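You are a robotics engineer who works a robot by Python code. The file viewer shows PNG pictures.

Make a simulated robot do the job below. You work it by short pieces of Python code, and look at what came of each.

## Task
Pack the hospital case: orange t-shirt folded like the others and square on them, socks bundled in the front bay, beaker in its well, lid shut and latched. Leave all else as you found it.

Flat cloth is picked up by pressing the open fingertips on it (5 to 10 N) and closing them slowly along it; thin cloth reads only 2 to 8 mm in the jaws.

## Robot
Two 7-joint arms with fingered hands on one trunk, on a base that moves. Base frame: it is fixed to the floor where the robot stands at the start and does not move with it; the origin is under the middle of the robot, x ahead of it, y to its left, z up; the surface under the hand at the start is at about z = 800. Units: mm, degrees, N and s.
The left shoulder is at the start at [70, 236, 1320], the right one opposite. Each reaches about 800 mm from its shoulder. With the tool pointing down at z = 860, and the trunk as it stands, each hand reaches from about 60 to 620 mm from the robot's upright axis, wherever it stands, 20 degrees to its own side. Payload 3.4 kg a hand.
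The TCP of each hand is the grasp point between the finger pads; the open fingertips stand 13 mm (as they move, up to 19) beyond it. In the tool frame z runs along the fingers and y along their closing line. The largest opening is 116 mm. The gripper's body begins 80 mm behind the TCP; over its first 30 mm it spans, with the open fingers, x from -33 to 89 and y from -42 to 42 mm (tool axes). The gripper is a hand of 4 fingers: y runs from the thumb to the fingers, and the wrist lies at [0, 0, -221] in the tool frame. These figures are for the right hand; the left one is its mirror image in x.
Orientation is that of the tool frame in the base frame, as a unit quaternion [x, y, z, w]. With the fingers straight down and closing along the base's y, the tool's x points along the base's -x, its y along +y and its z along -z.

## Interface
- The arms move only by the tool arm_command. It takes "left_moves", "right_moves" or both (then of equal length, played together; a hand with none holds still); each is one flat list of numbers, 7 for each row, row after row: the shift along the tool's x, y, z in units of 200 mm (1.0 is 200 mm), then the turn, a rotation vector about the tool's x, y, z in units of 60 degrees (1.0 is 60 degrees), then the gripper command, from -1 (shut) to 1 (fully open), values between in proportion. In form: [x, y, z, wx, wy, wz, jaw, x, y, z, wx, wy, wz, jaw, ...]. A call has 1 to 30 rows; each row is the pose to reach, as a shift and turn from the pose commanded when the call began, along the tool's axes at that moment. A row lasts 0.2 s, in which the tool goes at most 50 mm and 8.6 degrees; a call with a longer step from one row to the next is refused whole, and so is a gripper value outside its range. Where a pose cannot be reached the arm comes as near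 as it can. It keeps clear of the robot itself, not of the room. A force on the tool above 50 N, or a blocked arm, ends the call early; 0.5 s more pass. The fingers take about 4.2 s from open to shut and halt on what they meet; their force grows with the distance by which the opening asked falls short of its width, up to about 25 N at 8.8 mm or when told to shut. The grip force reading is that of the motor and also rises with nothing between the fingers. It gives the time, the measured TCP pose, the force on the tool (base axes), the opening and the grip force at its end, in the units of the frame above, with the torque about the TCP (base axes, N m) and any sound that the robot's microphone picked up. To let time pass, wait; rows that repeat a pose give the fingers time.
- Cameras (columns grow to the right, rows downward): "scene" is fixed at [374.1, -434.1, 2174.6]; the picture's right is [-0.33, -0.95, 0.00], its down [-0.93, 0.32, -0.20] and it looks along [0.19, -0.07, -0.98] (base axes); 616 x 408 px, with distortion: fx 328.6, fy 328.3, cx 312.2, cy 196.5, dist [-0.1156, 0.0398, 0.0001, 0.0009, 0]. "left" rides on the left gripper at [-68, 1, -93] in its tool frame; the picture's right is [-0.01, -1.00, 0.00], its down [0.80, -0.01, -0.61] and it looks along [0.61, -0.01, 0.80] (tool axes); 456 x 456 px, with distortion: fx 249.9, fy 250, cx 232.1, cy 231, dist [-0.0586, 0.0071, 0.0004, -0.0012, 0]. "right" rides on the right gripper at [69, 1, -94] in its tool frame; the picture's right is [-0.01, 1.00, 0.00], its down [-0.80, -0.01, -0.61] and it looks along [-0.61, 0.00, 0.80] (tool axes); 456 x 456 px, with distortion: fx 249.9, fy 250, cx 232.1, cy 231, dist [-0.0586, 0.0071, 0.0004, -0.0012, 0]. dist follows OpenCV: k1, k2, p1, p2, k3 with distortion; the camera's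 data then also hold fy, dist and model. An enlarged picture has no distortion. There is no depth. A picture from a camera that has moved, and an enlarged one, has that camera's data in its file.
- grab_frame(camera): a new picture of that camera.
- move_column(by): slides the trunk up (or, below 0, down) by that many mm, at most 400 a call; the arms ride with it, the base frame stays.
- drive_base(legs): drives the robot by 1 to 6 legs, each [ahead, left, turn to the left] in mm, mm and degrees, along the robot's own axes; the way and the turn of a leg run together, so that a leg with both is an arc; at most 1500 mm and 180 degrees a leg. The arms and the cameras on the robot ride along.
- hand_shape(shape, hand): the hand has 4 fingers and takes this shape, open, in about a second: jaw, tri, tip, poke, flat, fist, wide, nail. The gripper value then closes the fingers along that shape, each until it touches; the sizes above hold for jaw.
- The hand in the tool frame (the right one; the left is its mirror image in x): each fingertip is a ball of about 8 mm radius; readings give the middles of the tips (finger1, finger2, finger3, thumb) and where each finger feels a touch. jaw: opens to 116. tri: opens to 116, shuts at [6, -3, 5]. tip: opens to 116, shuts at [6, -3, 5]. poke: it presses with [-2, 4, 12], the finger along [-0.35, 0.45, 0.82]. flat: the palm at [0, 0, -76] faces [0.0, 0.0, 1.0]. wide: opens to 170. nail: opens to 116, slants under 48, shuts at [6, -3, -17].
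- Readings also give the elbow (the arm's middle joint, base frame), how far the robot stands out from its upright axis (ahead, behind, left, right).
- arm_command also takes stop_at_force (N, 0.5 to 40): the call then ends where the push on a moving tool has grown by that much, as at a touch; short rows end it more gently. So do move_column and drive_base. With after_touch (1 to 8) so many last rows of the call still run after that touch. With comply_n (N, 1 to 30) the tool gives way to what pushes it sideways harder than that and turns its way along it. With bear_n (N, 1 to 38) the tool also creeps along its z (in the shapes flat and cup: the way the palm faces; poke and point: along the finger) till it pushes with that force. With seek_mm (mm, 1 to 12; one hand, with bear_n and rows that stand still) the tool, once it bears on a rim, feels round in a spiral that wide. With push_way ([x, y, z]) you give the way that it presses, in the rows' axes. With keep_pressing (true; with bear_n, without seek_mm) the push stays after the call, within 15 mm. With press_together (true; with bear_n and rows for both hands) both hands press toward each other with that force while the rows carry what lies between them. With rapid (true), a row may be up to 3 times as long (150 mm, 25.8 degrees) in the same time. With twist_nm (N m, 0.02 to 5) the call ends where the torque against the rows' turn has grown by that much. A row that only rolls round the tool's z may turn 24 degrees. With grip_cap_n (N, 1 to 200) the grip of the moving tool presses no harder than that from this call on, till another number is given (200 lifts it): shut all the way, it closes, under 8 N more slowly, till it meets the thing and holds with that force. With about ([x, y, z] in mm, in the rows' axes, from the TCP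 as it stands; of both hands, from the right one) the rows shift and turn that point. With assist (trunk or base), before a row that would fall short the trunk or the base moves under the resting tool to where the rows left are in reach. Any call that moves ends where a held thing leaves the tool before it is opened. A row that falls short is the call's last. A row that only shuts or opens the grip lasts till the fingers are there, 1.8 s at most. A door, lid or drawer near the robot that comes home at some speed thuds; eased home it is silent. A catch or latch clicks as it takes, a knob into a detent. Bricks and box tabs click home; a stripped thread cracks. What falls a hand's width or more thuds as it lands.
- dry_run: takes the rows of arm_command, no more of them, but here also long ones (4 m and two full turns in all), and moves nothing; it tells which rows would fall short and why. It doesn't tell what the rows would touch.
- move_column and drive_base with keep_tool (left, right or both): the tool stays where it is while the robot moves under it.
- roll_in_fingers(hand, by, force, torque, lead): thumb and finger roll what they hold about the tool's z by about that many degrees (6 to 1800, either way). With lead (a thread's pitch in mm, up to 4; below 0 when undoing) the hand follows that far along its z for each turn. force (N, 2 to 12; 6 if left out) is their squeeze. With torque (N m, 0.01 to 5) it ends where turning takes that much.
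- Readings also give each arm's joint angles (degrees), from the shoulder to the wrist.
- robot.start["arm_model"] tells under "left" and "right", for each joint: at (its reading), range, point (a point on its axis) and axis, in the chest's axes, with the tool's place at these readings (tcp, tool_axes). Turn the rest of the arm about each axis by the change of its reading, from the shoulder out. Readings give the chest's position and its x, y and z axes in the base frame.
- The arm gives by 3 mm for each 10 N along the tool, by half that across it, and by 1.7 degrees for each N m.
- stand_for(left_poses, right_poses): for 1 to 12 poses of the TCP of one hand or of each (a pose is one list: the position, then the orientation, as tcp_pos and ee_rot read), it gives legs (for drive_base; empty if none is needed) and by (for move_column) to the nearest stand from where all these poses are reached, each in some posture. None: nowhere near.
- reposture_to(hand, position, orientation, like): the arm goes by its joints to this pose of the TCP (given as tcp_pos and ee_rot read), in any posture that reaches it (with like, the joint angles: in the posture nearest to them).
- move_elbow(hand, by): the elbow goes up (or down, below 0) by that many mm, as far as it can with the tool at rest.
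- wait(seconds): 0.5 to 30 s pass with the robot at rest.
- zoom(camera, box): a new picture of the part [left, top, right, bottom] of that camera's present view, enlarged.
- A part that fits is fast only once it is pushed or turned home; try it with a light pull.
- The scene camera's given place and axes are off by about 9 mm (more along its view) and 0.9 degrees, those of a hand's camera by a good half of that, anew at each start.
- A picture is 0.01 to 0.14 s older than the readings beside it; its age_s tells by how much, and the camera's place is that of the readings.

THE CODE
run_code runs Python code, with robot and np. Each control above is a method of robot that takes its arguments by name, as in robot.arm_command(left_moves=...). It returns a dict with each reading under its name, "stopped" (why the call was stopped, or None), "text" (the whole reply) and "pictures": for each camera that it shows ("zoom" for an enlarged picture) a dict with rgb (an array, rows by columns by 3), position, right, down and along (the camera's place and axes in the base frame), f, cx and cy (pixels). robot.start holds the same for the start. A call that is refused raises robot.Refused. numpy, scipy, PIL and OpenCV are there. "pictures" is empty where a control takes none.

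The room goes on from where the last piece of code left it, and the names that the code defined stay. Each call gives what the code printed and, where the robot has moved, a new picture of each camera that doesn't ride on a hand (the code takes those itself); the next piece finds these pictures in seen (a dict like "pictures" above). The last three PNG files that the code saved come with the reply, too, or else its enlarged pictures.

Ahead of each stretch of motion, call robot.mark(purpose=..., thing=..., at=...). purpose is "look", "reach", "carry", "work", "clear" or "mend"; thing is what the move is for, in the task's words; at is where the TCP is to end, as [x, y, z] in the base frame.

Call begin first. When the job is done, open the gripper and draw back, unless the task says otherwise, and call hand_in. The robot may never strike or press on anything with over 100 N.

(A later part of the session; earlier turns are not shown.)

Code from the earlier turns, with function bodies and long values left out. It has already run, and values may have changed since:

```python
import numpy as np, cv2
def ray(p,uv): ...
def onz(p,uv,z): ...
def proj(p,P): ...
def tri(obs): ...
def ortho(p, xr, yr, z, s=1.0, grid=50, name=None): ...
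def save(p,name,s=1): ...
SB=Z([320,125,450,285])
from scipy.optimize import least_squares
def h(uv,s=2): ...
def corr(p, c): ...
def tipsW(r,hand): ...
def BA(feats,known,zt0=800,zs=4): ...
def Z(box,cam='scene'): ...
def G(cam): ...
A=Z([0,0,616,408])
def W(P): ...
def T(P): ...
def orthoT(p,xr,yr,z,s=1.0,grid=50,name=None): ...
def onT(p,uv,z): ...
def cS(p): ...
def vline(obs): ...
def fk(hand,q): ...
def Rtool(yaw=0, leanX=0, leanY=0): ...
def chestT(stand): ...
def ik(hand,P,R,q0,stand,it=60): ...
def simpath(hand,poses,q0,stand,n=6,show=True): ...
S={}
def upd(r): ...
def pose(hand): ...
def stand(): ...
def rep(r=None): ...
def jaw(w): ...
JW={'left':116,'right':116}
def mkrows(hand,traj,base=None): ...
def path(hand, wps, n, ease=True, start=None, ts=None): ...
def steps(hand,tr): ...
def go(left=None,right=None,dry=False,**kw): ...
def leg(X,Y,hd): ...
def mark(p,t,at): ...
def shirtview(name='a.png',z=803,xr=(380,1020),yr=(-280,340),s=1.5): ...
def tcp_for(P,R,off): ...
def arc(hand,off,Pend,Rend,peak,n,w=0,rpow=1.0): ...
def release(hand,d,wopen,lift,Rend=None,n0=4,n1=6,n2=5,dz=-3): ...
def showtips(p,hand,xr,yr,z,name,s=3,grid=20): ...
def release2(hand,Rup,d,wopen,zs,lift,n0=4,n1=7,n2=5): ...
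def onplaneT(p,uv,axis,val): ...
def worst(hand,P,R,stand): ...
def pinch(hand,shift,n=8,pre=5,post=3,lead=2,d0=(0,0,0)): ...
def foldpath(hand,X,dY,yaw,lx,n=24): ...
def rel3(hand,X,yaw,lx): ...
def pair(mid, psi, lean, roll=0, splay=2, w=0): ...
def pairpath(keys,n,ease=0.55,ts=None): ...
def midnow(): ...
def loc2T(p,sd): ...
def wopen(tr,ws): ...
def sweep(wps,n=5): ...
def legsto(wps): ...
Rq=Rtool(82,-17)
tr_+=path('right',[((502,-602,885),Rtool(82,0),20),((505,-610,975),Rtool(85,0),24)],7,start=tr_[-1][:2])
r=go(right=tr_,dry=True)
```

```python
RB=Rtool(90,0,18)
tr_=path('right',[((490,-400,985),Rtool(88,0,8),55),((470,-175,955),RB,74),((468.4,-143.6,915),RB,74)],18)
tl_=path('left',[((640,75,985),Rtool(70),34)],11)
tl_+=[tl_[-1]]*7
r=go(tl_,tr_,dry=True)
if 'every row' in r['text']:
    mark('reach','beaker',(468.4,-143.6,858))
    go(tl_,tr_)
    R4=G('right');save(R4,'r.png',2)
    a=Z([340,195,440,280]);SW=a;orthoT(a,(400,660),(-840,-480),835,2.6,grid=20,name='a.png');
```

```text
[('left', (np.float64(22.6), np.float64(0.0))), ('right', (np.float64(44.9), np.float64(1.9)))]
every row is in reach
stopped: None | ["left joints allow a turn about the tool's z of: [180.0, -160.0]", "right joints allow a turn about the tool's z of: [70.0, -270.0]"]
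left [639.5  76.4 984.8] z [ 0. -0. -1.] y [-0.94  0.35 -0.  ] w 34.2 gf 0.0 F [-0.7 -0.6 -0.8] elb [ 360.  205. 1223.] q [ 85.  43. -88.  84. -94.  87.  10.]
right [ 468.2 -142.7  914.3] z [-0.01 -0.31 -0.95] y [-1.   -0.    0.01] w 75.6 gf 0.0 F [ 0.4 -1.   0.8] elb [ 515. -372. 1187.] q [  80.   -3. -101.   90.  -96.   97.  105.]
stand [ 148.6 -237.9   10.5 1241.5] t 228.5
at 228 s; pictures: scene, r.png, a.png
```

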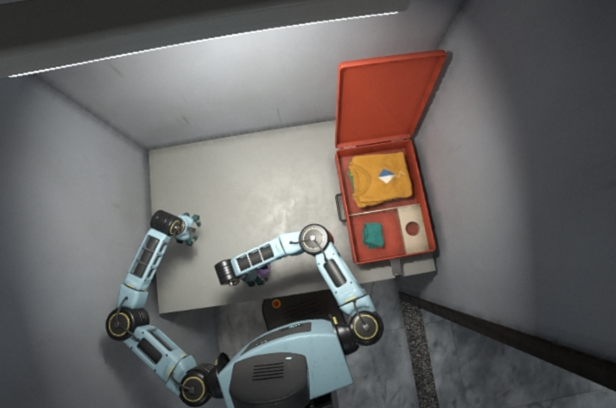

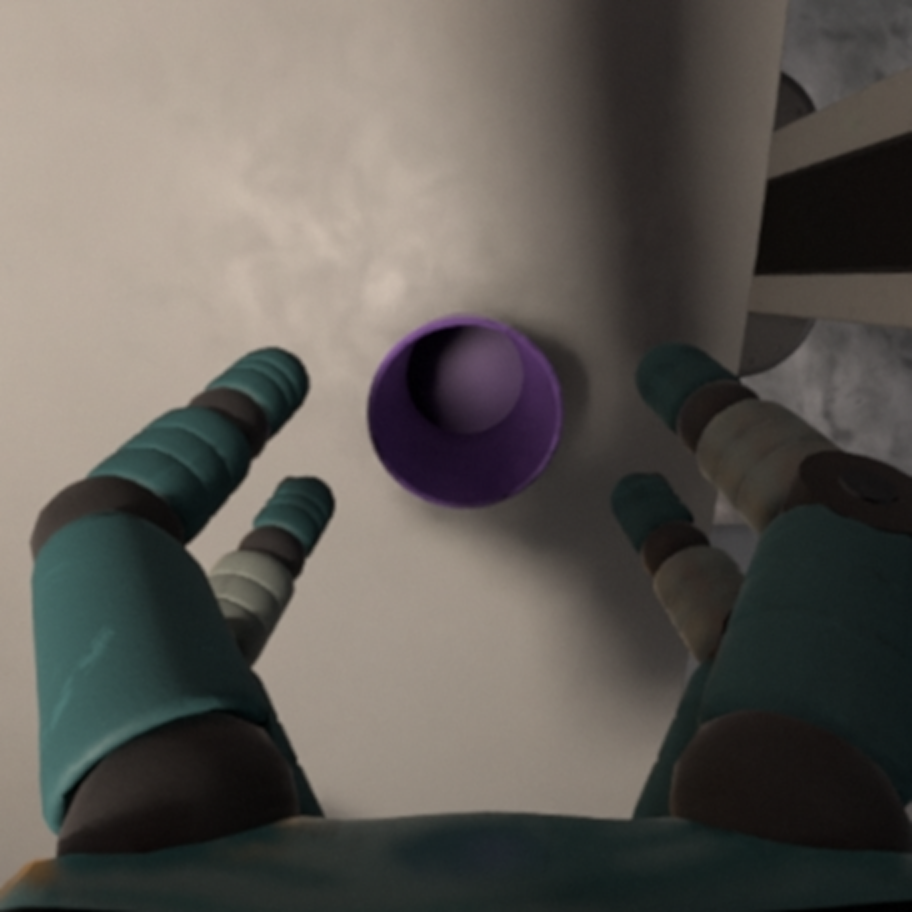

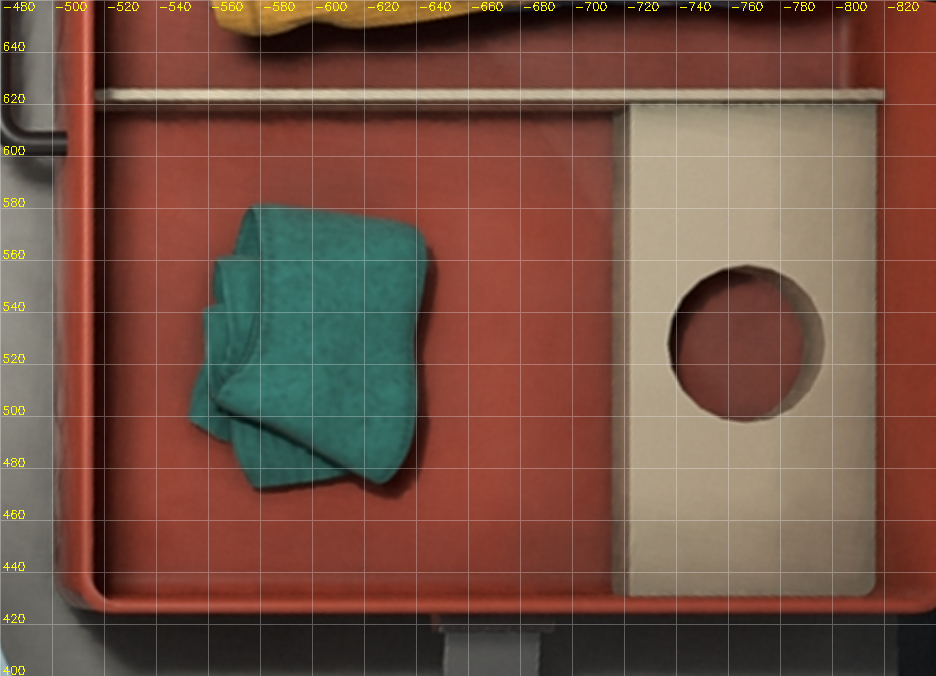

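```python
def circ(p,uvs,z):
    P=np.array([onT(p,h(uv),z)[:2] for uv in uvs]);A=np.c_[2*P,np.ones(len(P))];s=np.linalg.lstsq(A,(P**2).sum(1),rcond=None)[0];return s[:2],np.sqrt(s[2]+s[0]**2+s[1]**2)
for zz in (872,875,878): print(zz,circ(R4,[(367,412),(564,410),(464,315),(467,508)],zz))
print('floor in',circ(R4,[(406,378),(524,375),(466,434)],805))
c,rr=circ(R4,[(367,412),(564,410),(464,315),(467,508)],875)
BT=tcp_for((c[0],c[1],854),RB,(0,0,5));print(BT)
go(right=path('right',[(BT,RB,74)],5))
P,R=pose('right')
r=go(right=[(P,R,62),(P,R,50),(P,R,40),(P,R,0),(P,R,0)],grip_cap_n=10)
print(S['right_fingertips']);print(r['text'].split('chest axes')[0][-600:])
R5=G('right');save(R5,'r.png',2)
```

```text
872 (array([ 469.41, -143.05]), np.float64(30.88659241046957))
875 (array([ 469.42, -143.82]), np.float64(30.276254050108097))
878 (array([ 469.44, -144.59]), np.float64(29.665915689753884))
floor in (array([ 469.17, -144.07]), np.float64(25.90890644389341))
[ 469.42 -142.28  858.76]
stopped: None | ["right joints allow a turn about the tool's z of: [70.0, -270.0]"]
left [639.6  76.3 984.9] z [ 0. -0. -1.] y [-0.94  0.35 -0.  ] w 34.2 gf 0.1 F [-1.  -0.6 -0.9] elb [ 360.  204. 1223.] q [ 85.  43. -88.  84. -94.  87.  10.]
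right [ 469.4 -142.9  859.3] z [ 0.   -0.31 -0.95] y [-1. -0. -0.] w 75.6 gf 0.1 F [ 0.2 -0.5  0.4] elb [ 505. -364. 1163.] q [  75.   -5. -106.   84. -100.   91.  103.]
stand [ 148.6 -237.8   10.5 1241.5] t 229.9
stopped: None | ["right joints allow a turn about the tool's z of: [70.0, -270.0]"]
left [639.6  76.3 984.9] z [ 0. -0. -1.] y [-0.94  0.35 -0.  ] w 34.2 gf 0.0 F [-0.9 -0.7 -0.7] elb [ 360.  204. 1223.] q [ 85.  43. -88.  84. -94.  87.  10.]
right [ 469.6 -143.   859.2] z [ 0.   -0.31 -0.95] y [-1. -0. -0.] w 45.4 gf 9.9 F [ 0.1 -0.4  0.7] elb [ 505. -364. 1163.] q [  75.   -5. -106.   84. -100.   91.  103.]
stand [ 148.6 -237.9   10.5 1241.5] t 232.1
[[18.4, 28.5, 4.1], [-18.7, 28.7, 4.7], [-18.6, -31.6, 4.2], [18.0, -30.3, 3.9]]
1, -0.01]
right_width: 45.4
right_finger_force: 9.9
right_shape: jaw
right_fingertips: [[18.4, 28.5, 4.1], [-18.7, 28.7, 4.7], [-18.6, -31.6, 4.2], [18.0, -30.3, 3.9]]
right_touch: [[15.0, 25.6, 3.1], [-16.3, 25.0, 4.9], [-17.2, -26.1, 4.7], [15.3, -25.6, 3.6]]
right_joint angles: [74.7, -4.8, -106.5, 83.8, -100.4, 91.3, 102.8]
right_elbow: [436.0, -445.0, 1163.0]
right joints allow a turn about the tool's z of: [70.0, -270.0]
trunk travel left (down, up): [-749.0, 191.0]
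robot x, y, heading: [102.2, -264.9, 0.7]
stands out: [610.0, 260.0, 470.0, 290.0]
chest position: [109.0, -261.7, 1241.5]
at 232 s; pictures: scene, r.png
```

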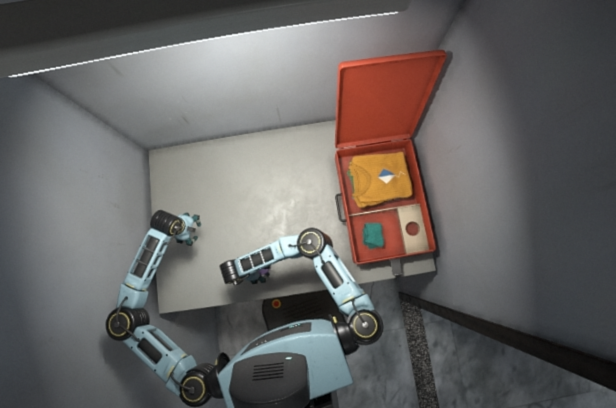

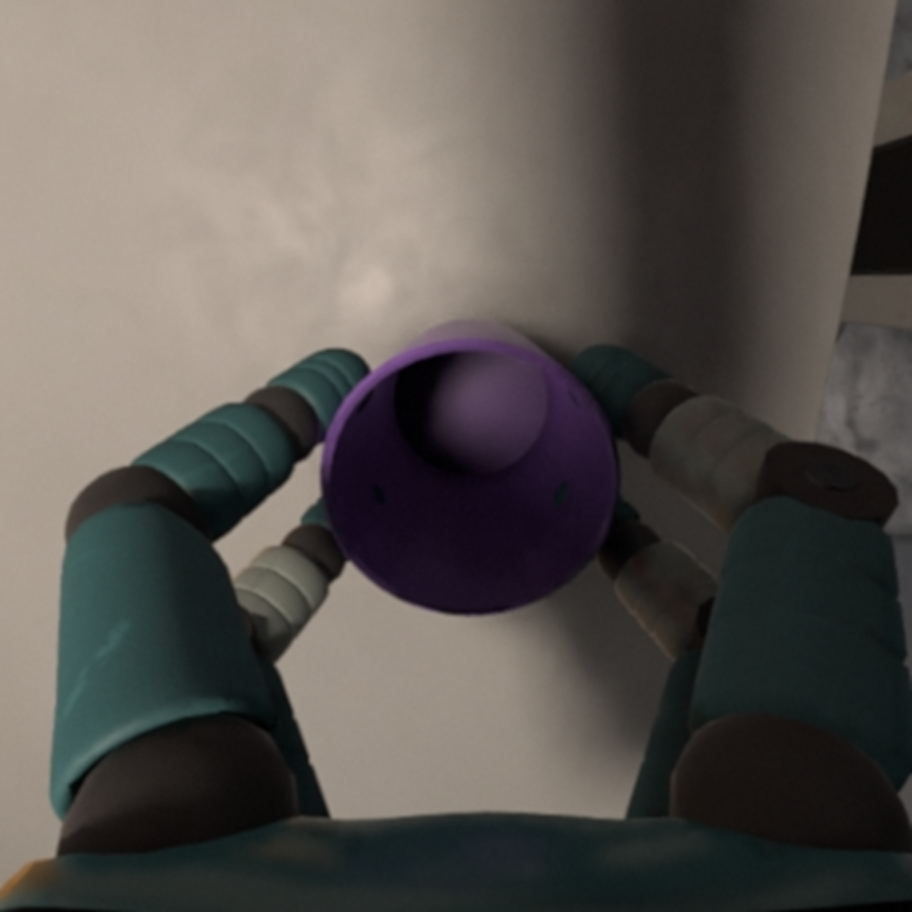

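```python
tr_=path('right',[((472,-175,950),RB,0),((495,-420,990),RB,0),((522,-620,980),RB,0),((528,-715,945),RB,0)],22)
r=go(right=tr_,dry=True)
if 'every row' in r['text']:
    mark('carry','beaker',(528,-766,864))
    go(right=tr_)
    R4=G('right');save(R4,'r.png',2);orthoT(R4,(440,620),(-840,-660),834,4,grid=10,name='a.png')
```

```text
[('right', (np.float64(51.4), np.float64(0.0)))]
every row is in reach
Traceback (most recent call last):
  File "code69", line 6, in <module>
    go(right=tr_)
    ~~^^^^^^^^^^^
  File "code11", line 52, in go
    r=upd(robot.arm_command(**a,**kw))
          ~~~~~~~~~~~~~~~~~^^^^^^^^^^
Refused: row 10 steps farther than a row can; nothing moved
at 232 s; pictures: scene
```

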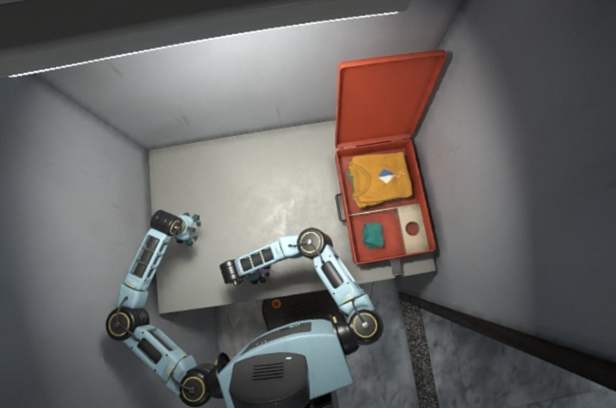

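```python
tr_=path('right',[((472,-175,950),RB,0),((495,-420,990),RB,0),((522,-620,980),RB,0),((528,-715,945),RB,0)],26)
go(right=tr_)
R4=G('right');save(R4,'r.png',2);orthoT(R4,(440,620),(-840,-660),834,4,grid=10,name='a.png');
```

```text
stopped: None | ["right joints allow a turn about the tool's z of: [150.0, -200.0]"]
left [640.   74.5 985.3] z [ 0. -0. -1.] y [-0.94  0.35 -0.  ] w 34.2 gf 0.0 F [-1.1 -0.7 -0.7] elb [ 361.  205. 1222.] q [ 85.  42. -88.  83. -94.  87.  10.]
right [ 527.6 -714.3  946.1] z [ 0.   -0.31 -0.95] y [-1. -0.  0.] w 42.6 gf 10.0 F [ 0.3 -0.6  0.1] elb [ 244. -735. 1233.] q [  90.  110. -106.  122. -116.   84.   26.]
stand [ 147.9 -240.6   10.5 1241.4] t 238.6
at 239 s; pictures: scene, r.png, a.png
```

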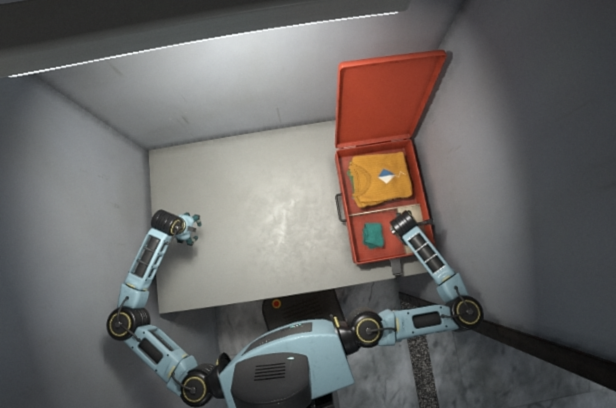

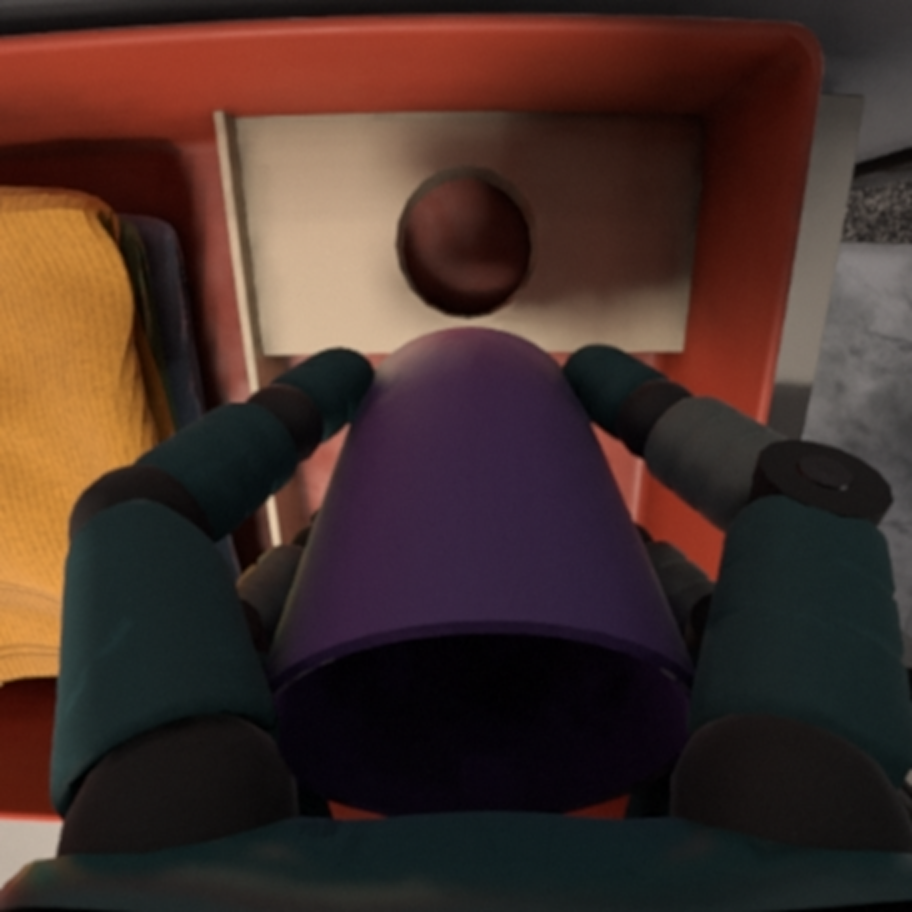

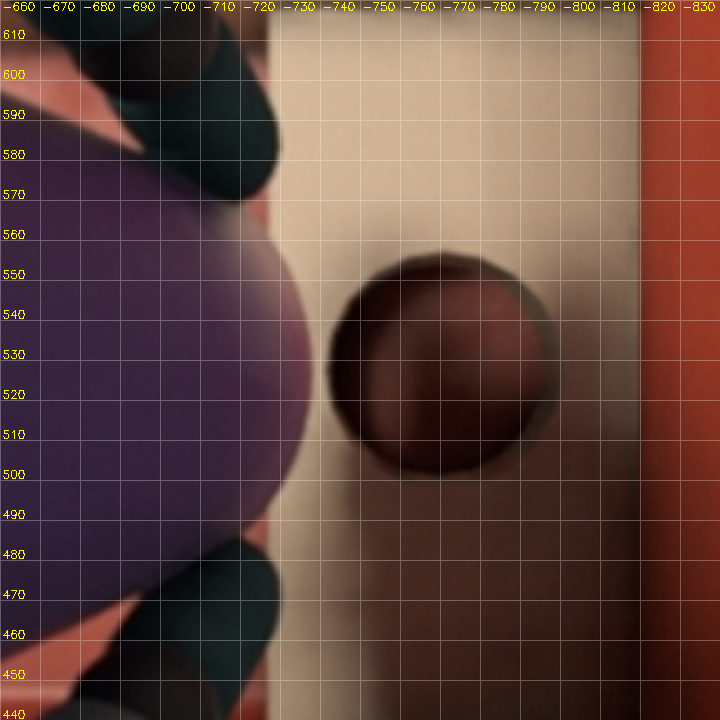

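```python
print(S['right_fingertips'],S.get('right_touch'))
Pt,Rt=pose('right')
def ringpts(c,ax,r,n=240):
    a=np.cross(ax,[1,0,0]);a/=np.linalg.norm(a);b=np.cross(ax,a);t=np.linspace(0,2*np.pi,n)
    return c+r*(np.outer(np.cos(t),a)+np.outer(np.sin(t),b))
rim=[(272,690),(330,652),(400,629),(480,621),(560,627),(630,648),(690,685)]
rim_in=[(330,795),(600,803)]
base=[(400,352),(430,334),(468,326),(510,333),(545,352)]
side=[(345,440),(305,565),(282,640),(597,440),(645,560)]
def model(x):
    ax=np.array([x[3],x[4],1.]);ax/=np.linalg.norm(ax);return x[:3],ax,x[:3]-ax*74
def resb(x,rb=27):
    c,ax,cb=model(x);A=proj(R4,W(ringpts(c,ax,30.2,600)));B=proj(R4,W(ringpts(cb,ax,rb,600)));r=[]
    hull=cv2.convexHull(np.vstack([A,B]).astype(np.float32))
    for uv in rim: r.append(cv2.pointPolygonTest(A.astype(np.float32),tuple(map(float,h(uv))),True))
    for uv in base+side: r.append(cv2.pointPolygonTest(hull,tuple(map(float,h(uv))),True))
    A2=proj(R4,W(ringpts(c,ax,28.3,600)))
    for uv in rim_in: r.append(0.3*cv2.pointPolygonTest(A2.astype(np.float32),tuple(map(float,h(uv))),True))
    return np.array(r)
for rb in (26,27,28):
  s=least_squares(resb,[Pt[0],Pt[1]+15,Pt[2]+55,0,0.25],diff_step=None,x_scale=[10,10,10,.1,.1],jac=lambda x,rb:np.stack([(resb(x+d,rb)-resb(x-d,rb))/(2*d.sum()) for d in np.diag([.2,.2,.2,.004,.004])],1),args=(rb,))
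  c,ax,cb=model(s.x);print(rb,'rim',c,'axis',ax,'base',cb,'rel base',cb-Pt,'tool',Rt.inv().apply(c-Pt),Rt.inv().apply(cb-Pt),np.abs(s.fun).max())
im=cv2.resize(R4['rgb'],None,fx=2,fy=2)
for cc,rr in((c,30.2),(cb,28)):
    cv2.polylines(im,[(proj(R4,W(ringpts(cc,ax,rr)))*2).astype(np.int32)],True,(255,255,0),1)
save(im,'r.png')
a=Z([385,205,440,250]);save(a,'a.png',1)
b=Z([150,150,330,330],'left');save(G('left'),'l.png',2)
```

```text
[[18.7, 26.9, 3.4], [-18.6, 26.8, 3.9], [-19.4, -28.0, 4.5], [18.9, -28.8, 3.8]] [[16.3, 21.9, 3.4], [-16.1, 22.0, 4.0], [-15.8, -22.9, 4.4], [15.9, -24.5, 4.0]]
26 rim [ 527.6  -694.03 1004.06] axis [-0.    0.37  0.93] base [ 527.89 -721.07  935.18] rel base [  0.3   -6.75 -10.92] tool [ -1.17  -0.05 -61.4 ] [ 3.   -0.29 12.49] 2.899730081701266
27 rim [ 527.6  -693.66 1003.96] axis [-0.    0.35  0.93] base [ 527.88 -719.91  934.77] rel base [  0.29  -5.58 -11.33] tool [ -1.56  -0.05 -61.42] [ 1.76 -0.29 12.51] 2.475166190714061
28 rim [ 527.6  -693.29 1003.86] axis [-0.    0.34  0.94] base [ 527.87 -718.73  934.37] rel base [  0.28  -4.41 -11.73] tool [ -1.94  -0.05 -61.44] [ 0.53 -0.28 12.52] 2.1115348206064155
at 239 s; pictures: r.png, a.png, l.png
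```

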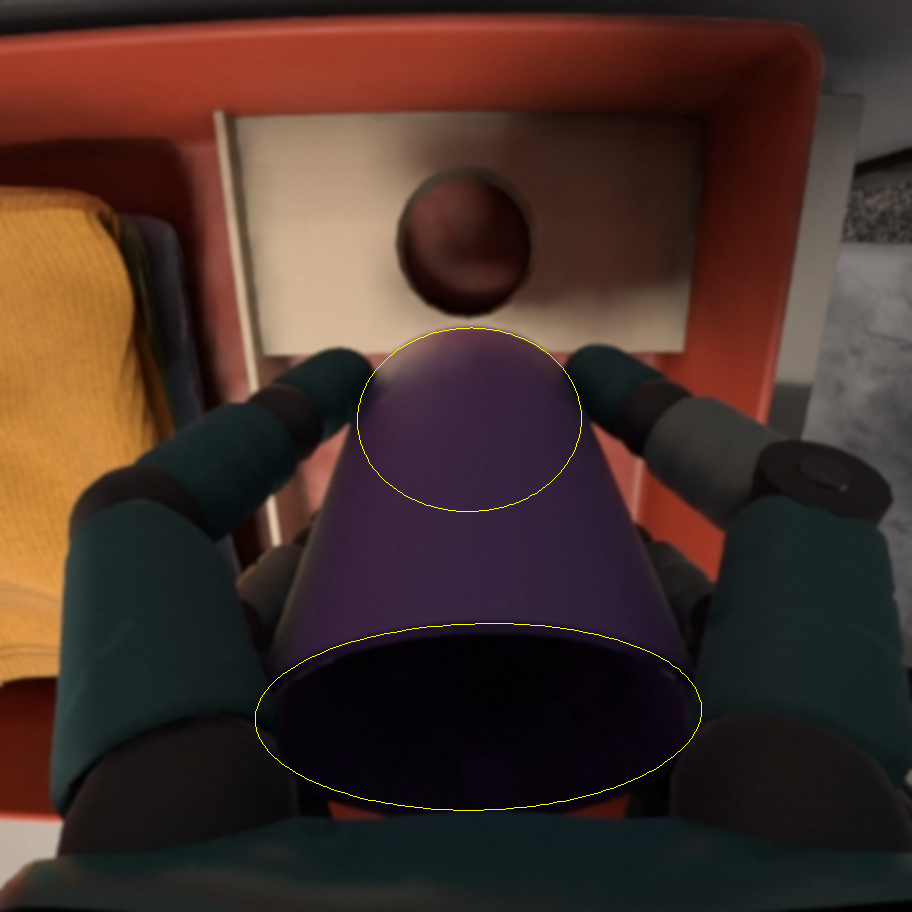

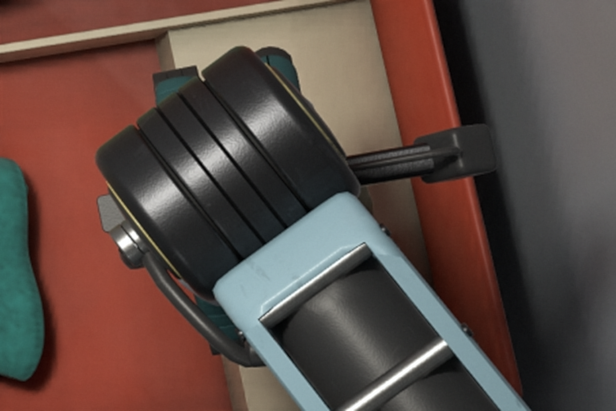

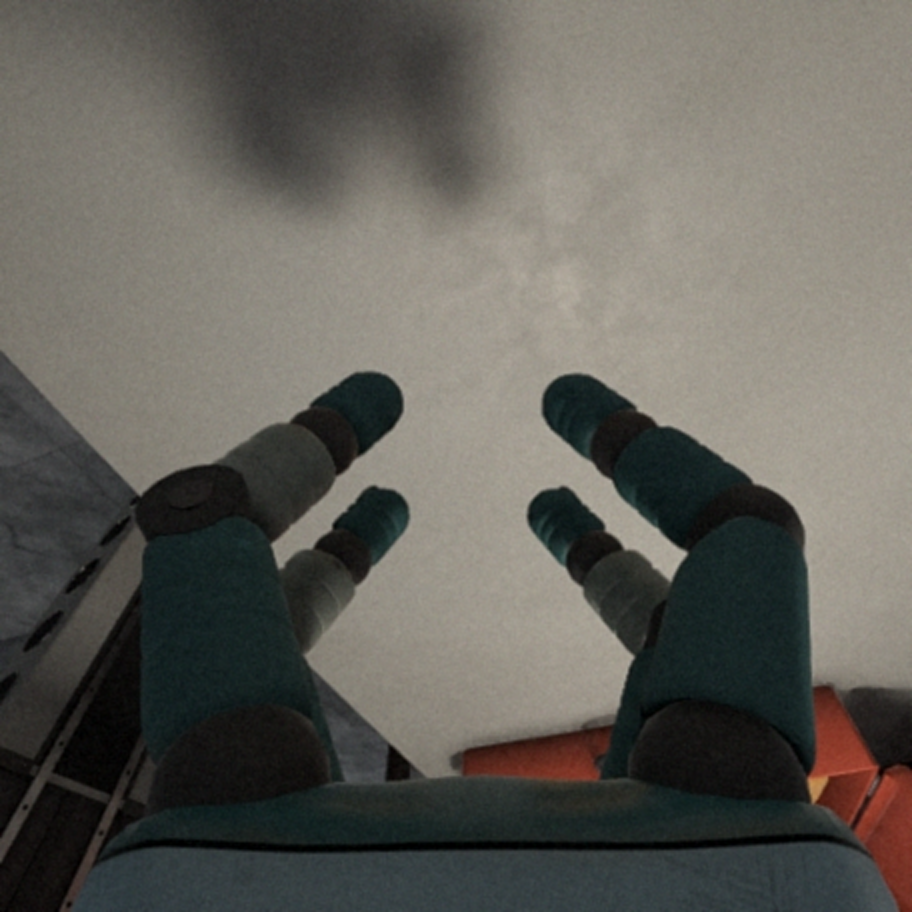

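```python
for zz in (824,828,832,836):
    print(zz,circ(R4,[(396,243),(535,243),(466,168),(466,318)],zz),[onT(R4,h(uv),zz)[:2] for uv in [(237,118),(265,355),(683,352)]])
print('blk corner tri',T(tri([(R4,h((237,118))),(cS(SB),h((789,410)))])[0]),T(tri([(R4,h((265,355))),(cS(SB),h((673,428)))])[0]),T(tri([(R4,h((683,352))),(cS(SB),h((720,657)))])[0]),T(tri([(R4,h((466,243))),(cS(SB),h((750,529)))])[0]))
print('rim FR',T(tri([(R4,h((813,30))),(cS(SB),h((868,638)))])[0]),'table corner',onT(R4,h((862,95)),801.5))
tr_=path('right',[((528,-712,950),Rtool(150,0,10),0),((528,-735,948),Rtool(225,0,3),0),((529,-770,935),Rtool(270),0)],27)
r=go(right=tr_,dry=True)
r=go(right=tr_+[(np.array([529,-770,850.]),Rtool(270),0)],dry=True)
```

```text
824 (array([ 528.08, -771.26]), np.float64(30.138013005729896)) [array([ 620.74, -822.35]), array([ 620.98, -725.9 ]), array([ 427.9 , -725.44])]
828 (array([ 528.09, -770.95]), np.float64(29.6175848221682)) [array([ 619.16, -821.15]), array([ 619.39, -726.37]), array([ 429.64, -725.92])]
832 (array([ 528.11, -770.63]), np.float64(29.097156638614084)) [array([ 617.58, -819.96]), array([ 617.81, -726.84]), array([ 431.39, -726.4 ])]
836 (array([ 528.13, -770.32]), np.float64(28.57672845505167)) [array([ 616.  , -818.76]), array([ 616.22, -727.31]), array([ 433.14, -726.87])]
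blk corner tri [ 619.8  -821.92  826.67] [ 620.78 -725.7   823.73] [ 430.53 -724.47  826.77] [ 528.54 -772.84  815.32]
rim FR [ 429.19 -822.24  891.12] table corner [ 346.92 -839.4   801.5 ]
[('right', (np.float64(5.2), np.float64(10.4)))]
right hand would fall short: row 26, 27 (row 26: joint 7 at its end (1 is at the shoulder); short by 4.0 mm and 4.0 degrees; another posture of the arm reaches the last pose; with assist the robot looks for a place from which the rows are in reach)
[('right', (np.float64(85.0), np.float64(10.4)))]
right hand would fall short: row 26, 27, 28 (row 26: joint 7 at its end (1 is at the shoulder); short by 4.0 mm and 4.0 degrees; another posture of the arm reaches the last pose; with assist the robot looks for a place from which the rows are in reach)
at 239 s; pictures: scene
```

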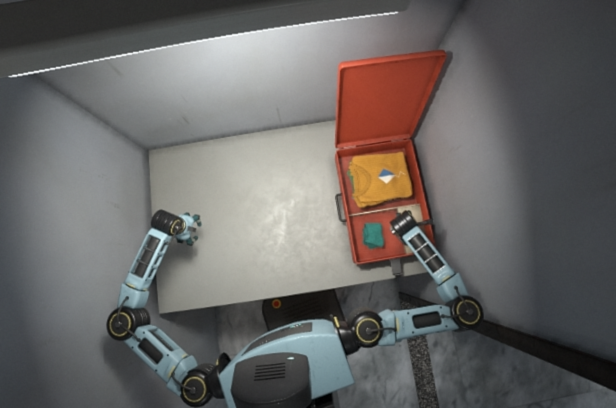

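```python
def rotpath(yawE,n,zE=935):
    P0,R0=pose('right');tr=[]
    for i in range(1,n+1):
        u=i/n;u=u-0.15*np.sin(2*np.pi*u)/(2*np.pi)
        s=np.clip((u-0.35)/0.65,0,1);s=s*s*(3-2*s)
        P=P0+(np.array([528,-771,zE])-P0)*s
        tr.append((P,Rtool(90+(yawE-90)*u,0,18*(1-u)),0))
    return tr
for yE in (262,258,254,-90,-82,-75):
    tr_=rotpath(yE,25);print(yE)
    r=go(right=tr_+[(np.array([528,-771,842.]),Rtool(yE),0)],dry=True)
```

```text
262
[('right', (np.float64(93.0), np.float64(8.0)))]
every row is in reach
258
[('right', (np.float64(93.0), np.float64(7.8)))]
every row is in reach
254
[('right', (np.float64(93.0), np.float64(7.6)))]
every row is in reach
-90
[('right', (np.float64(93.0), np.float64(8.3)))]
right hand would fall short: row 25, 26 (row 25: joint 7 at its end (1 is at the shoulder); short by 1.0 mm and 9.0 degrees; another posture of the arm reaches the last pose; with assist the robot looks for a place from which the rows are in reach)
-82
[('right', (np.float64(93.0), np.float64(8.0)))]
every row is in reach
-75
[('right', (np.float64(93.0), np.float64(7.6)))]
every row is in reach
at 239 s; pictures: scene
```

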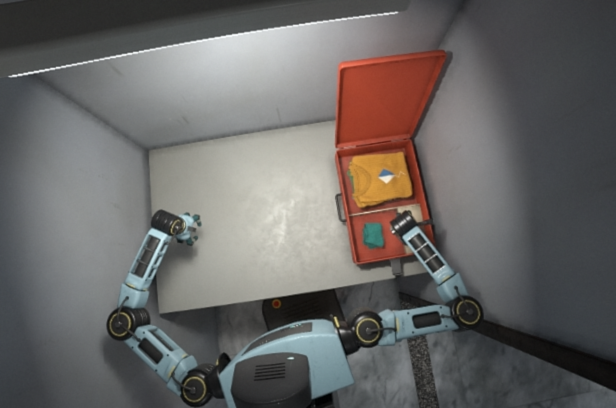

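```python
mark('mend','beaker',(528,-771,843))
tr_=rotpath(262,24,zE=925)
print(steps('right',tr_))
r=go(right=tr_,grip_cap_n=5)
print(S['right_fingertips'],S.get('right_touch'))
R4=G('right');save(R4,'r.png',2);orthoT(R4,(440,620),(-840,-660),826,4,grid=10,name='a.png');
```

```text
(np.float64(6.3), np.float64(8.3))
stopped: None | ["right joints allow a turn about the tool's z of: [340.0, 0.0]"]
left [639.6  74.4 985.5] z [ 0. -0. -1.] y [-0.94  0.34 -0.  ] w 34.2 gf 0.0 F [-0.1 -0.2 -0.6] elb [ 361.  205. 1225.] q [ 85.  42. -90.  83. -93.  87.  11.]
right [ 529.  -769.4  924.9] z [ 0. -0. -1.] y [ 0.99 -0.15  0.  ] w 44.0 gf 4.7 F [ 0.1 -0.1  0. ] elb [ 244. -735. 1256.] q [  75.  110.  -97.  100.  -88.   69. -172.]
stand [ 147.7 -241.    10.5 1242.5] t 245.8
[[19.4, 28.1, 3.9], [-19.0, 28.1, 3.9], [-18.9, -29.0, 4.4], [17.7, -30.0, 4.1]] [[16.2, 23.6, 3.4], [-16.6, 21.1, 3.5], [-15.2, -22.6, 4.3], [15.1, -24.0, 4.0]]
at 246 s; pictures: scene, r.png, a.png
```

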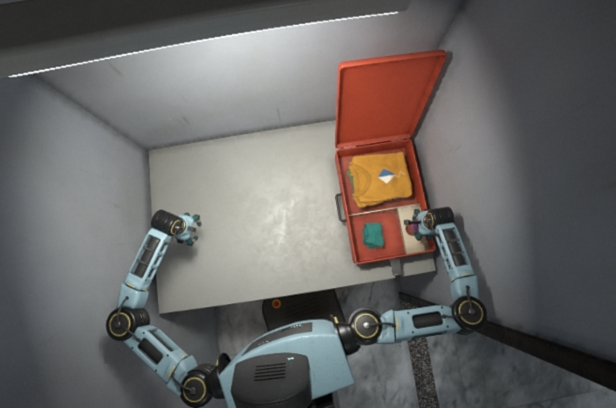

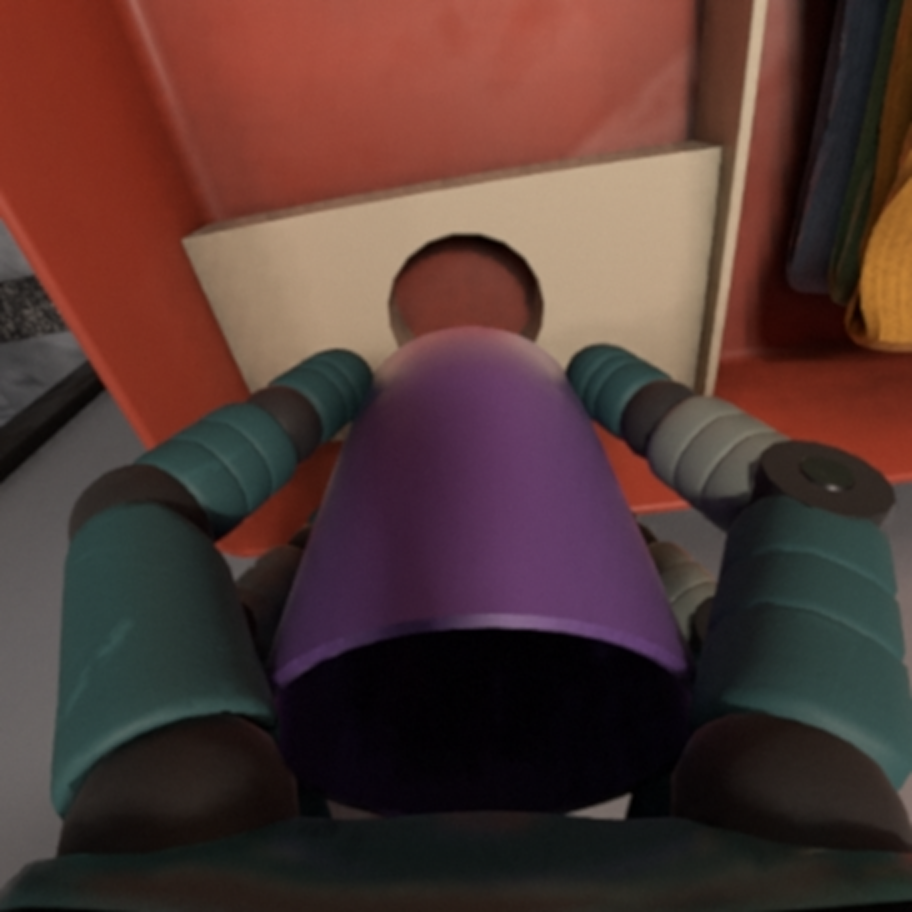

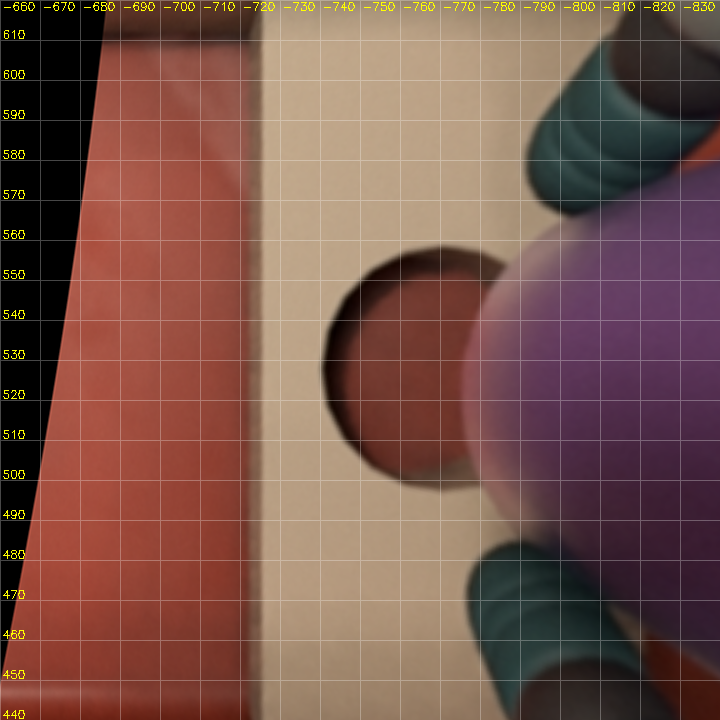

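```python
mark('carry','beaker',(528,-771,840))
Rw=Rtool(260)
go(right=path('right',[((528.2,-771,890),Rw,0),((528.2,-771,852),Rw,0)],7))
r=go(right=[(np.array([528.2,-771,z]),Rw,0) for z in (848,845,842,840)],stop_at_force=4)
print(S['right_fingertips'],S.get('right_touch'))
R4=G('right');save(R4,'r.png',2)
a=Z([390,205,440,250]);save(a,'a.png',1)
```

```text
stopped: None | ["right joints allow a turn about the tool's z of: [340.0, 0.0]"]
left [639.6  74.6 985.4] z [ 0.  0. -1.] y [-0.94  0.34  0.  ] w 34.2 gf 0.0 F [ 0.  -0.6 -1. ] elb [ 361.  205. 1225.] q [ 85.  42. -90.  83. -93.  87.  11.]
right [ 527.3 -772.3  852.5] z [ 0.    0.01 -1.  ] y [ 0.99 -0.17 -0.  ] w 44.0 gf 5.5 F [ 0.2 -0.1 -0.3] elb [ 271. -736. 1240.] q [  78.  104. -111.   92.  -88.   57. -172.]
stand [ 148.  -241.    10.5 1242.2] t 247.8
stopped: stopped in row 4 (right hand): the force on the tool changed by as much as was asked; the commanded pose now lies on the row's line, as far along as the tool got | ["right joints allow a turn about the tool's z of: [340.0, 0.0]", "stopped in row 4 (right hand): the force on the tool changed by as much as was asked; the commanded pose now lies on the row's line, as far along as the tool got"]
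left [639.7  74.6 985.2] z [ 0.  0. -1.] y [-0.94  0.34  0.  ] w 34.2 gf 0.1 F [ 0.6 -0.6 -0.2] elb [ 361.  205. 1225.] q [ 85.  42. -90.  83. -93.  87.  11.]
right [ 528.1 -771.1  843.1] z [-0.  0. -1.] y [ 0.99 -0.17 -0.  ] w 44.0 gf 5.0 F [0.2 0.1 0.9] elb [ 277. -736. 1239.] q [  77.  102. -112.   91.  -88.   55. -172.]
stand [ 147.9 -240.8   10.5 1242.2] t 249.4
[[19.4, 28.1, 3.9], [-19.0, 28.1, 3.9], [-18.9, -29.0, 4.4], [17.7, -30.0, 4.1]] [[15.8, 23.7, 5.2], [-16.6, 21.6, 3.3], [-16.4, -23.1, 4.1], [14.6, -24.2, 3.2]]
at 249 s; pictures: scene, r.png, a.png
```

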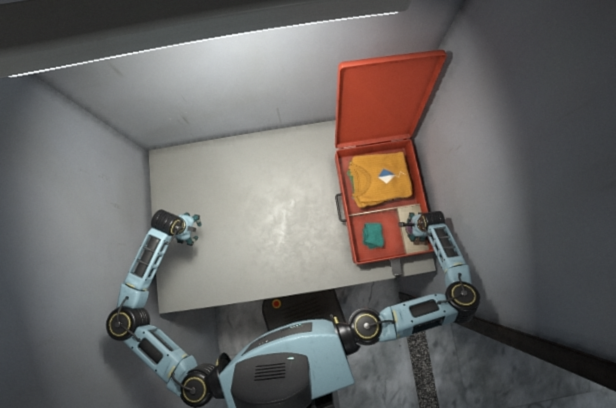

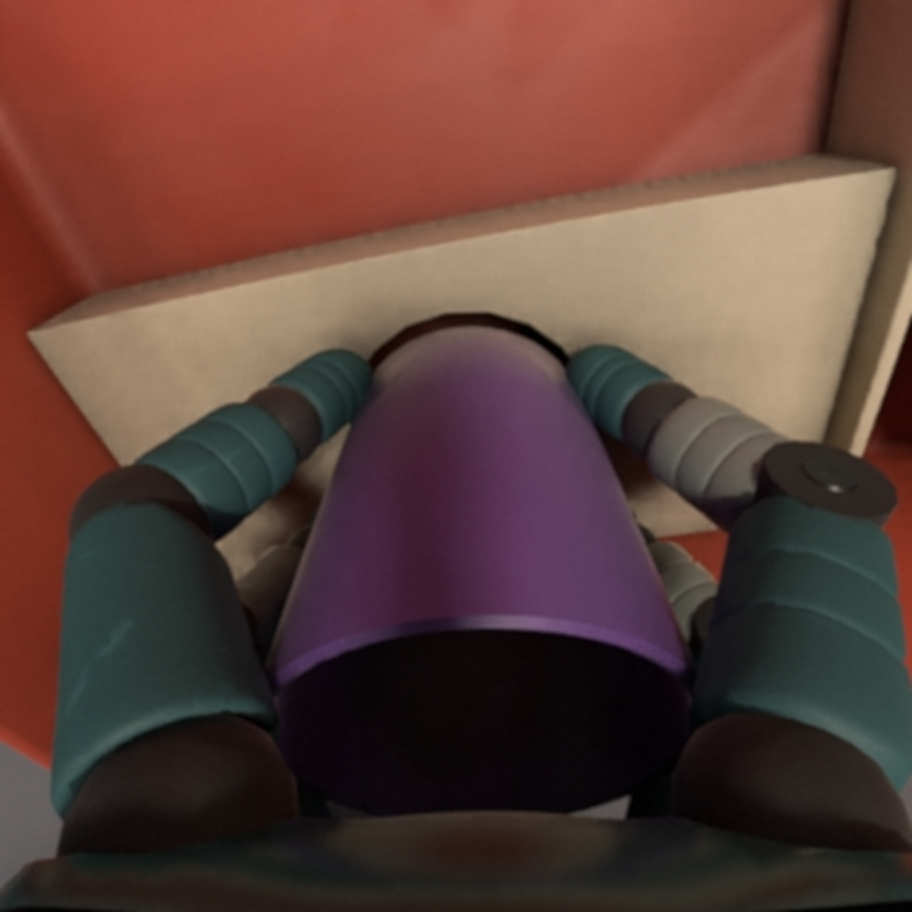

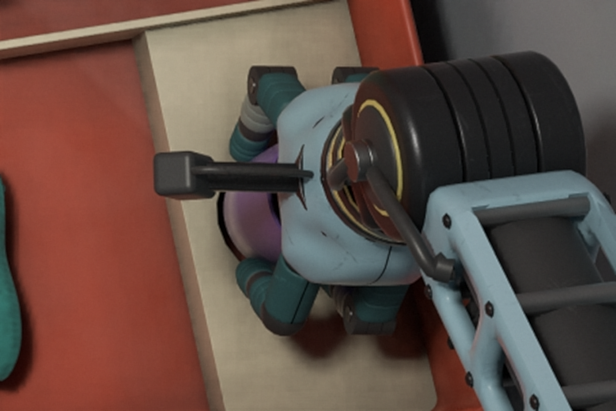

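```python
P,R=pose('right');P=P+[0,0,1.5]
r=go(right=[(P,R,w) for w in (44,44,47,47,50,50,53,53,57,62,66,66)])
R4=G('right');save(R4,'r.png',2)
print(circ(R4,[(320,470),(620,470),(468,340),(468,610)],880))
```

```text
stopped: None | ["right joints allow a turn about the tool's z of: [340.0, 0.0]"]
left [639.8  74.5 985.4] z [ 0.  0. -1.] y [-0.94  0.34  0.  ] w 34.2 gf 0.1 F [ 0.5 -0.3 -0.4] elb [ 361.  205. 1225.] q [ 85.  42. -90.  83. -93.  87.  11.]
right [ 528.4 -770.7  844.1] z [-0.  0. -1.] y [ 0.99 -0.17 -0.  ] w 65.8 gf 0.1 F [-0.   0.1  0.4] elb [ 277. -736. 1239.] q [  77.  102. -112.   92.  -88.   55. -172.]
stand [ 147.9 -240.9   10.5 1242.2] t 252.4
(array([ 530.69, -750.73]), np.float64(24.56140370113402))
at 252 s; pictures: scene, r.png
```

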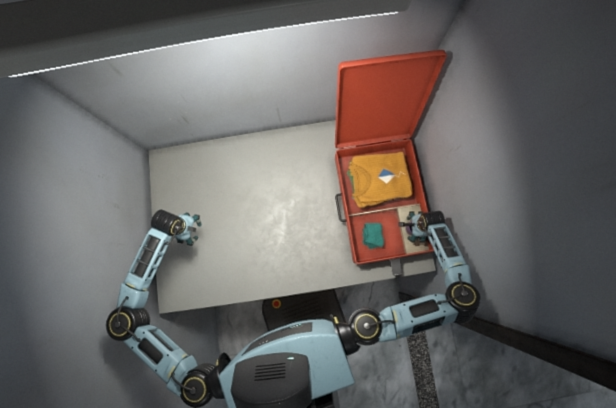

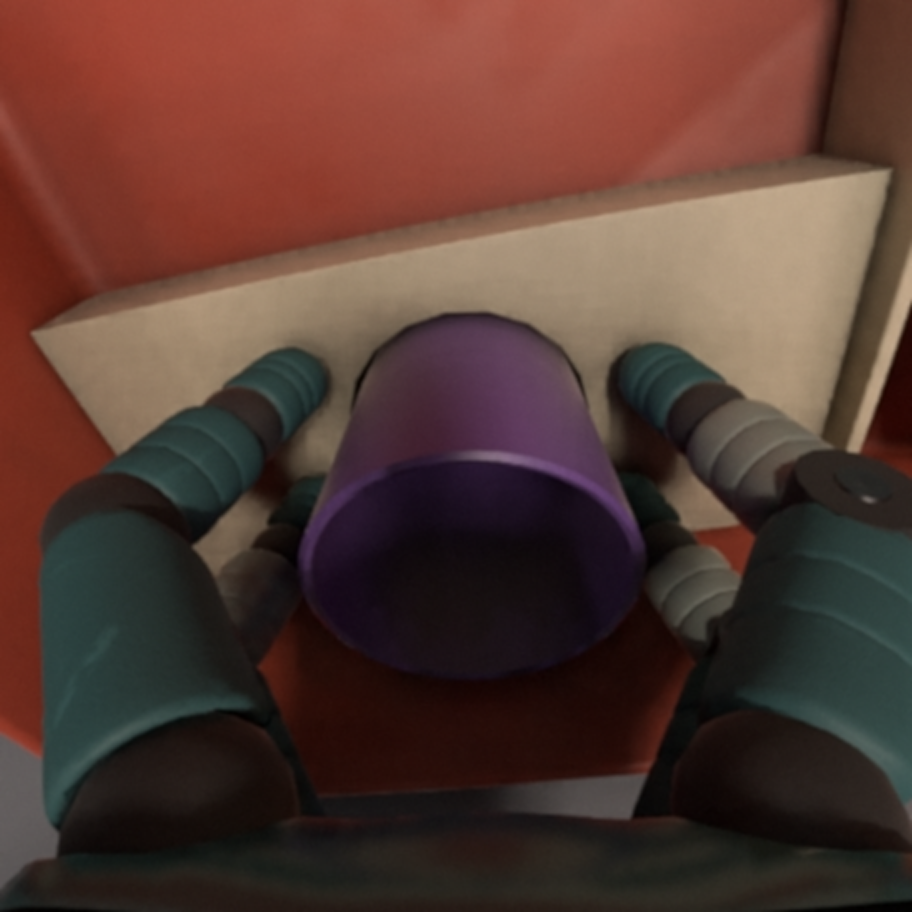

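```python
for zz in (876,880,884): print(zz,circ(R4,[(298,565),(646,560),(472,452),(472,681)],zz))
tr_=path('right',[((528,-770,900),Rtool(260),66),((515,-745,945),Rtool(260),66),((430,-620,950),Rtool(260),66)],14)
r=go(right=tr_,dry=True)
if 'every row' in r['text']:
    mark('clear','beaker',(430,-620,950))
    go(right=tr_,grip_cap_n=200)
    RL1=G('right');save(RL1,'r.png',2)
    a=Z([335,140,445,290]);orthoT(a,(330,920),(-860,-480),850,1.6,grid=0,name='a.png');
```

```text
876 (array([ 526.72, -776.11]), np.float64(32.6815559058588))
880 (array([ 527.54, -771.06]), np.float64(30.510399837607352))
884 (array([ 528.35, -766.01]), np.float64(28.33924376932697))
[('right', (np.float64(28.7), np.float64(0.1)))]
every row is in reach
stopped: None | ["right joints allow a turn about the tool's z of: [320.0, -20.0]"]
left [639.7  74.9 985.2] z [ 0. -0. -1.] y [-0.94  0.34 -0.  ] w 34.2 gf 0.0 F [ 0.1 -0.1 -0.8] elb [ 362.  204. 1225.] q [ 85.  42. -90.  83. -93.  87.  11.]
right [ 429.6 -619.1  950.2] z [ 0. -0. -1.] y [ 0.98 -0.18  0.  ] w 66.1 gf 0.1 F [ 0.6 -0.4 -0.3] elb [ 155. -713. 1272.] q [  77.  130. -100.  143. -101.   72. -145.]
stand [ 147.4 -240.5   10.5 1242.7] t 255.9
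at 256 s; pictures: scene, r.png, a.png
```

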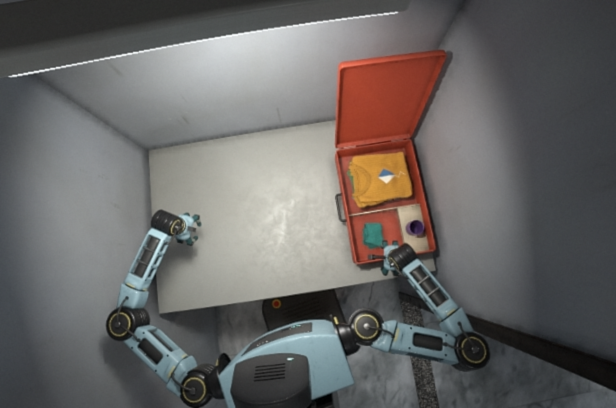

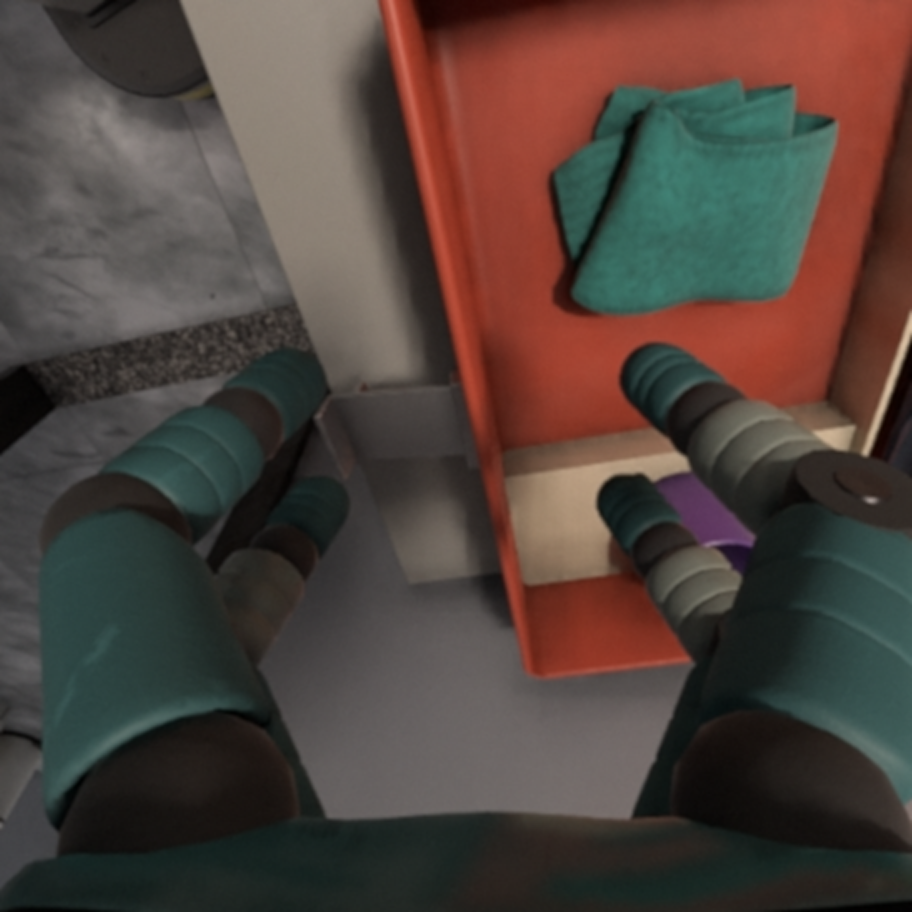

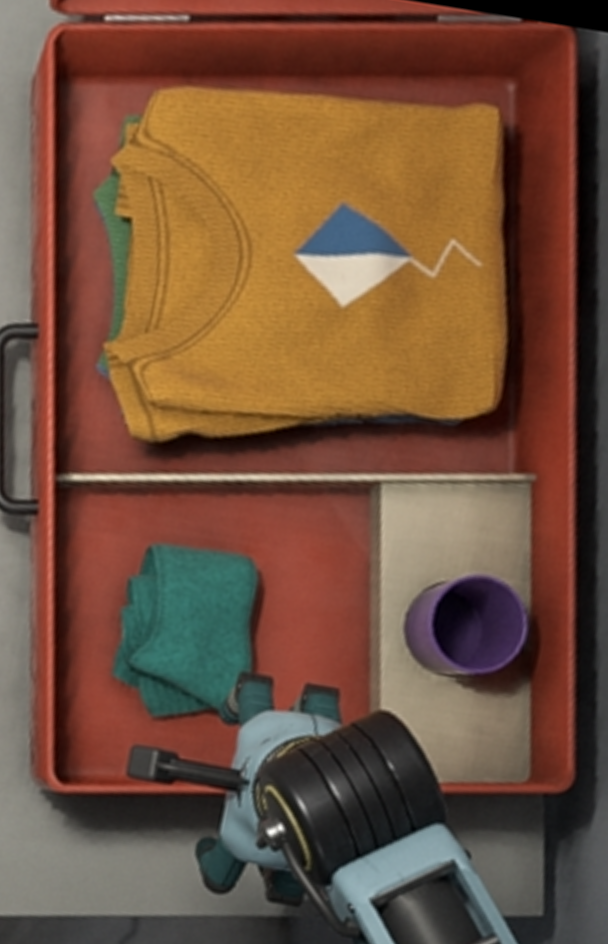

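```python
LZ=Z([145,170,255,260],'right')
im=np.clip((LZ['rgb'].astype(float)-20)*2.0,0,255).astype(np.uint8);save(im,'a.png',2)
b=cS(A['raw']);
SL=cS(c) if isinstance(c,dict) else None
save(cS(SB)['rgb'][320:400,290:380],'b.png',10)
```

```text
at 256 s; pictures: a.png, b.png
```

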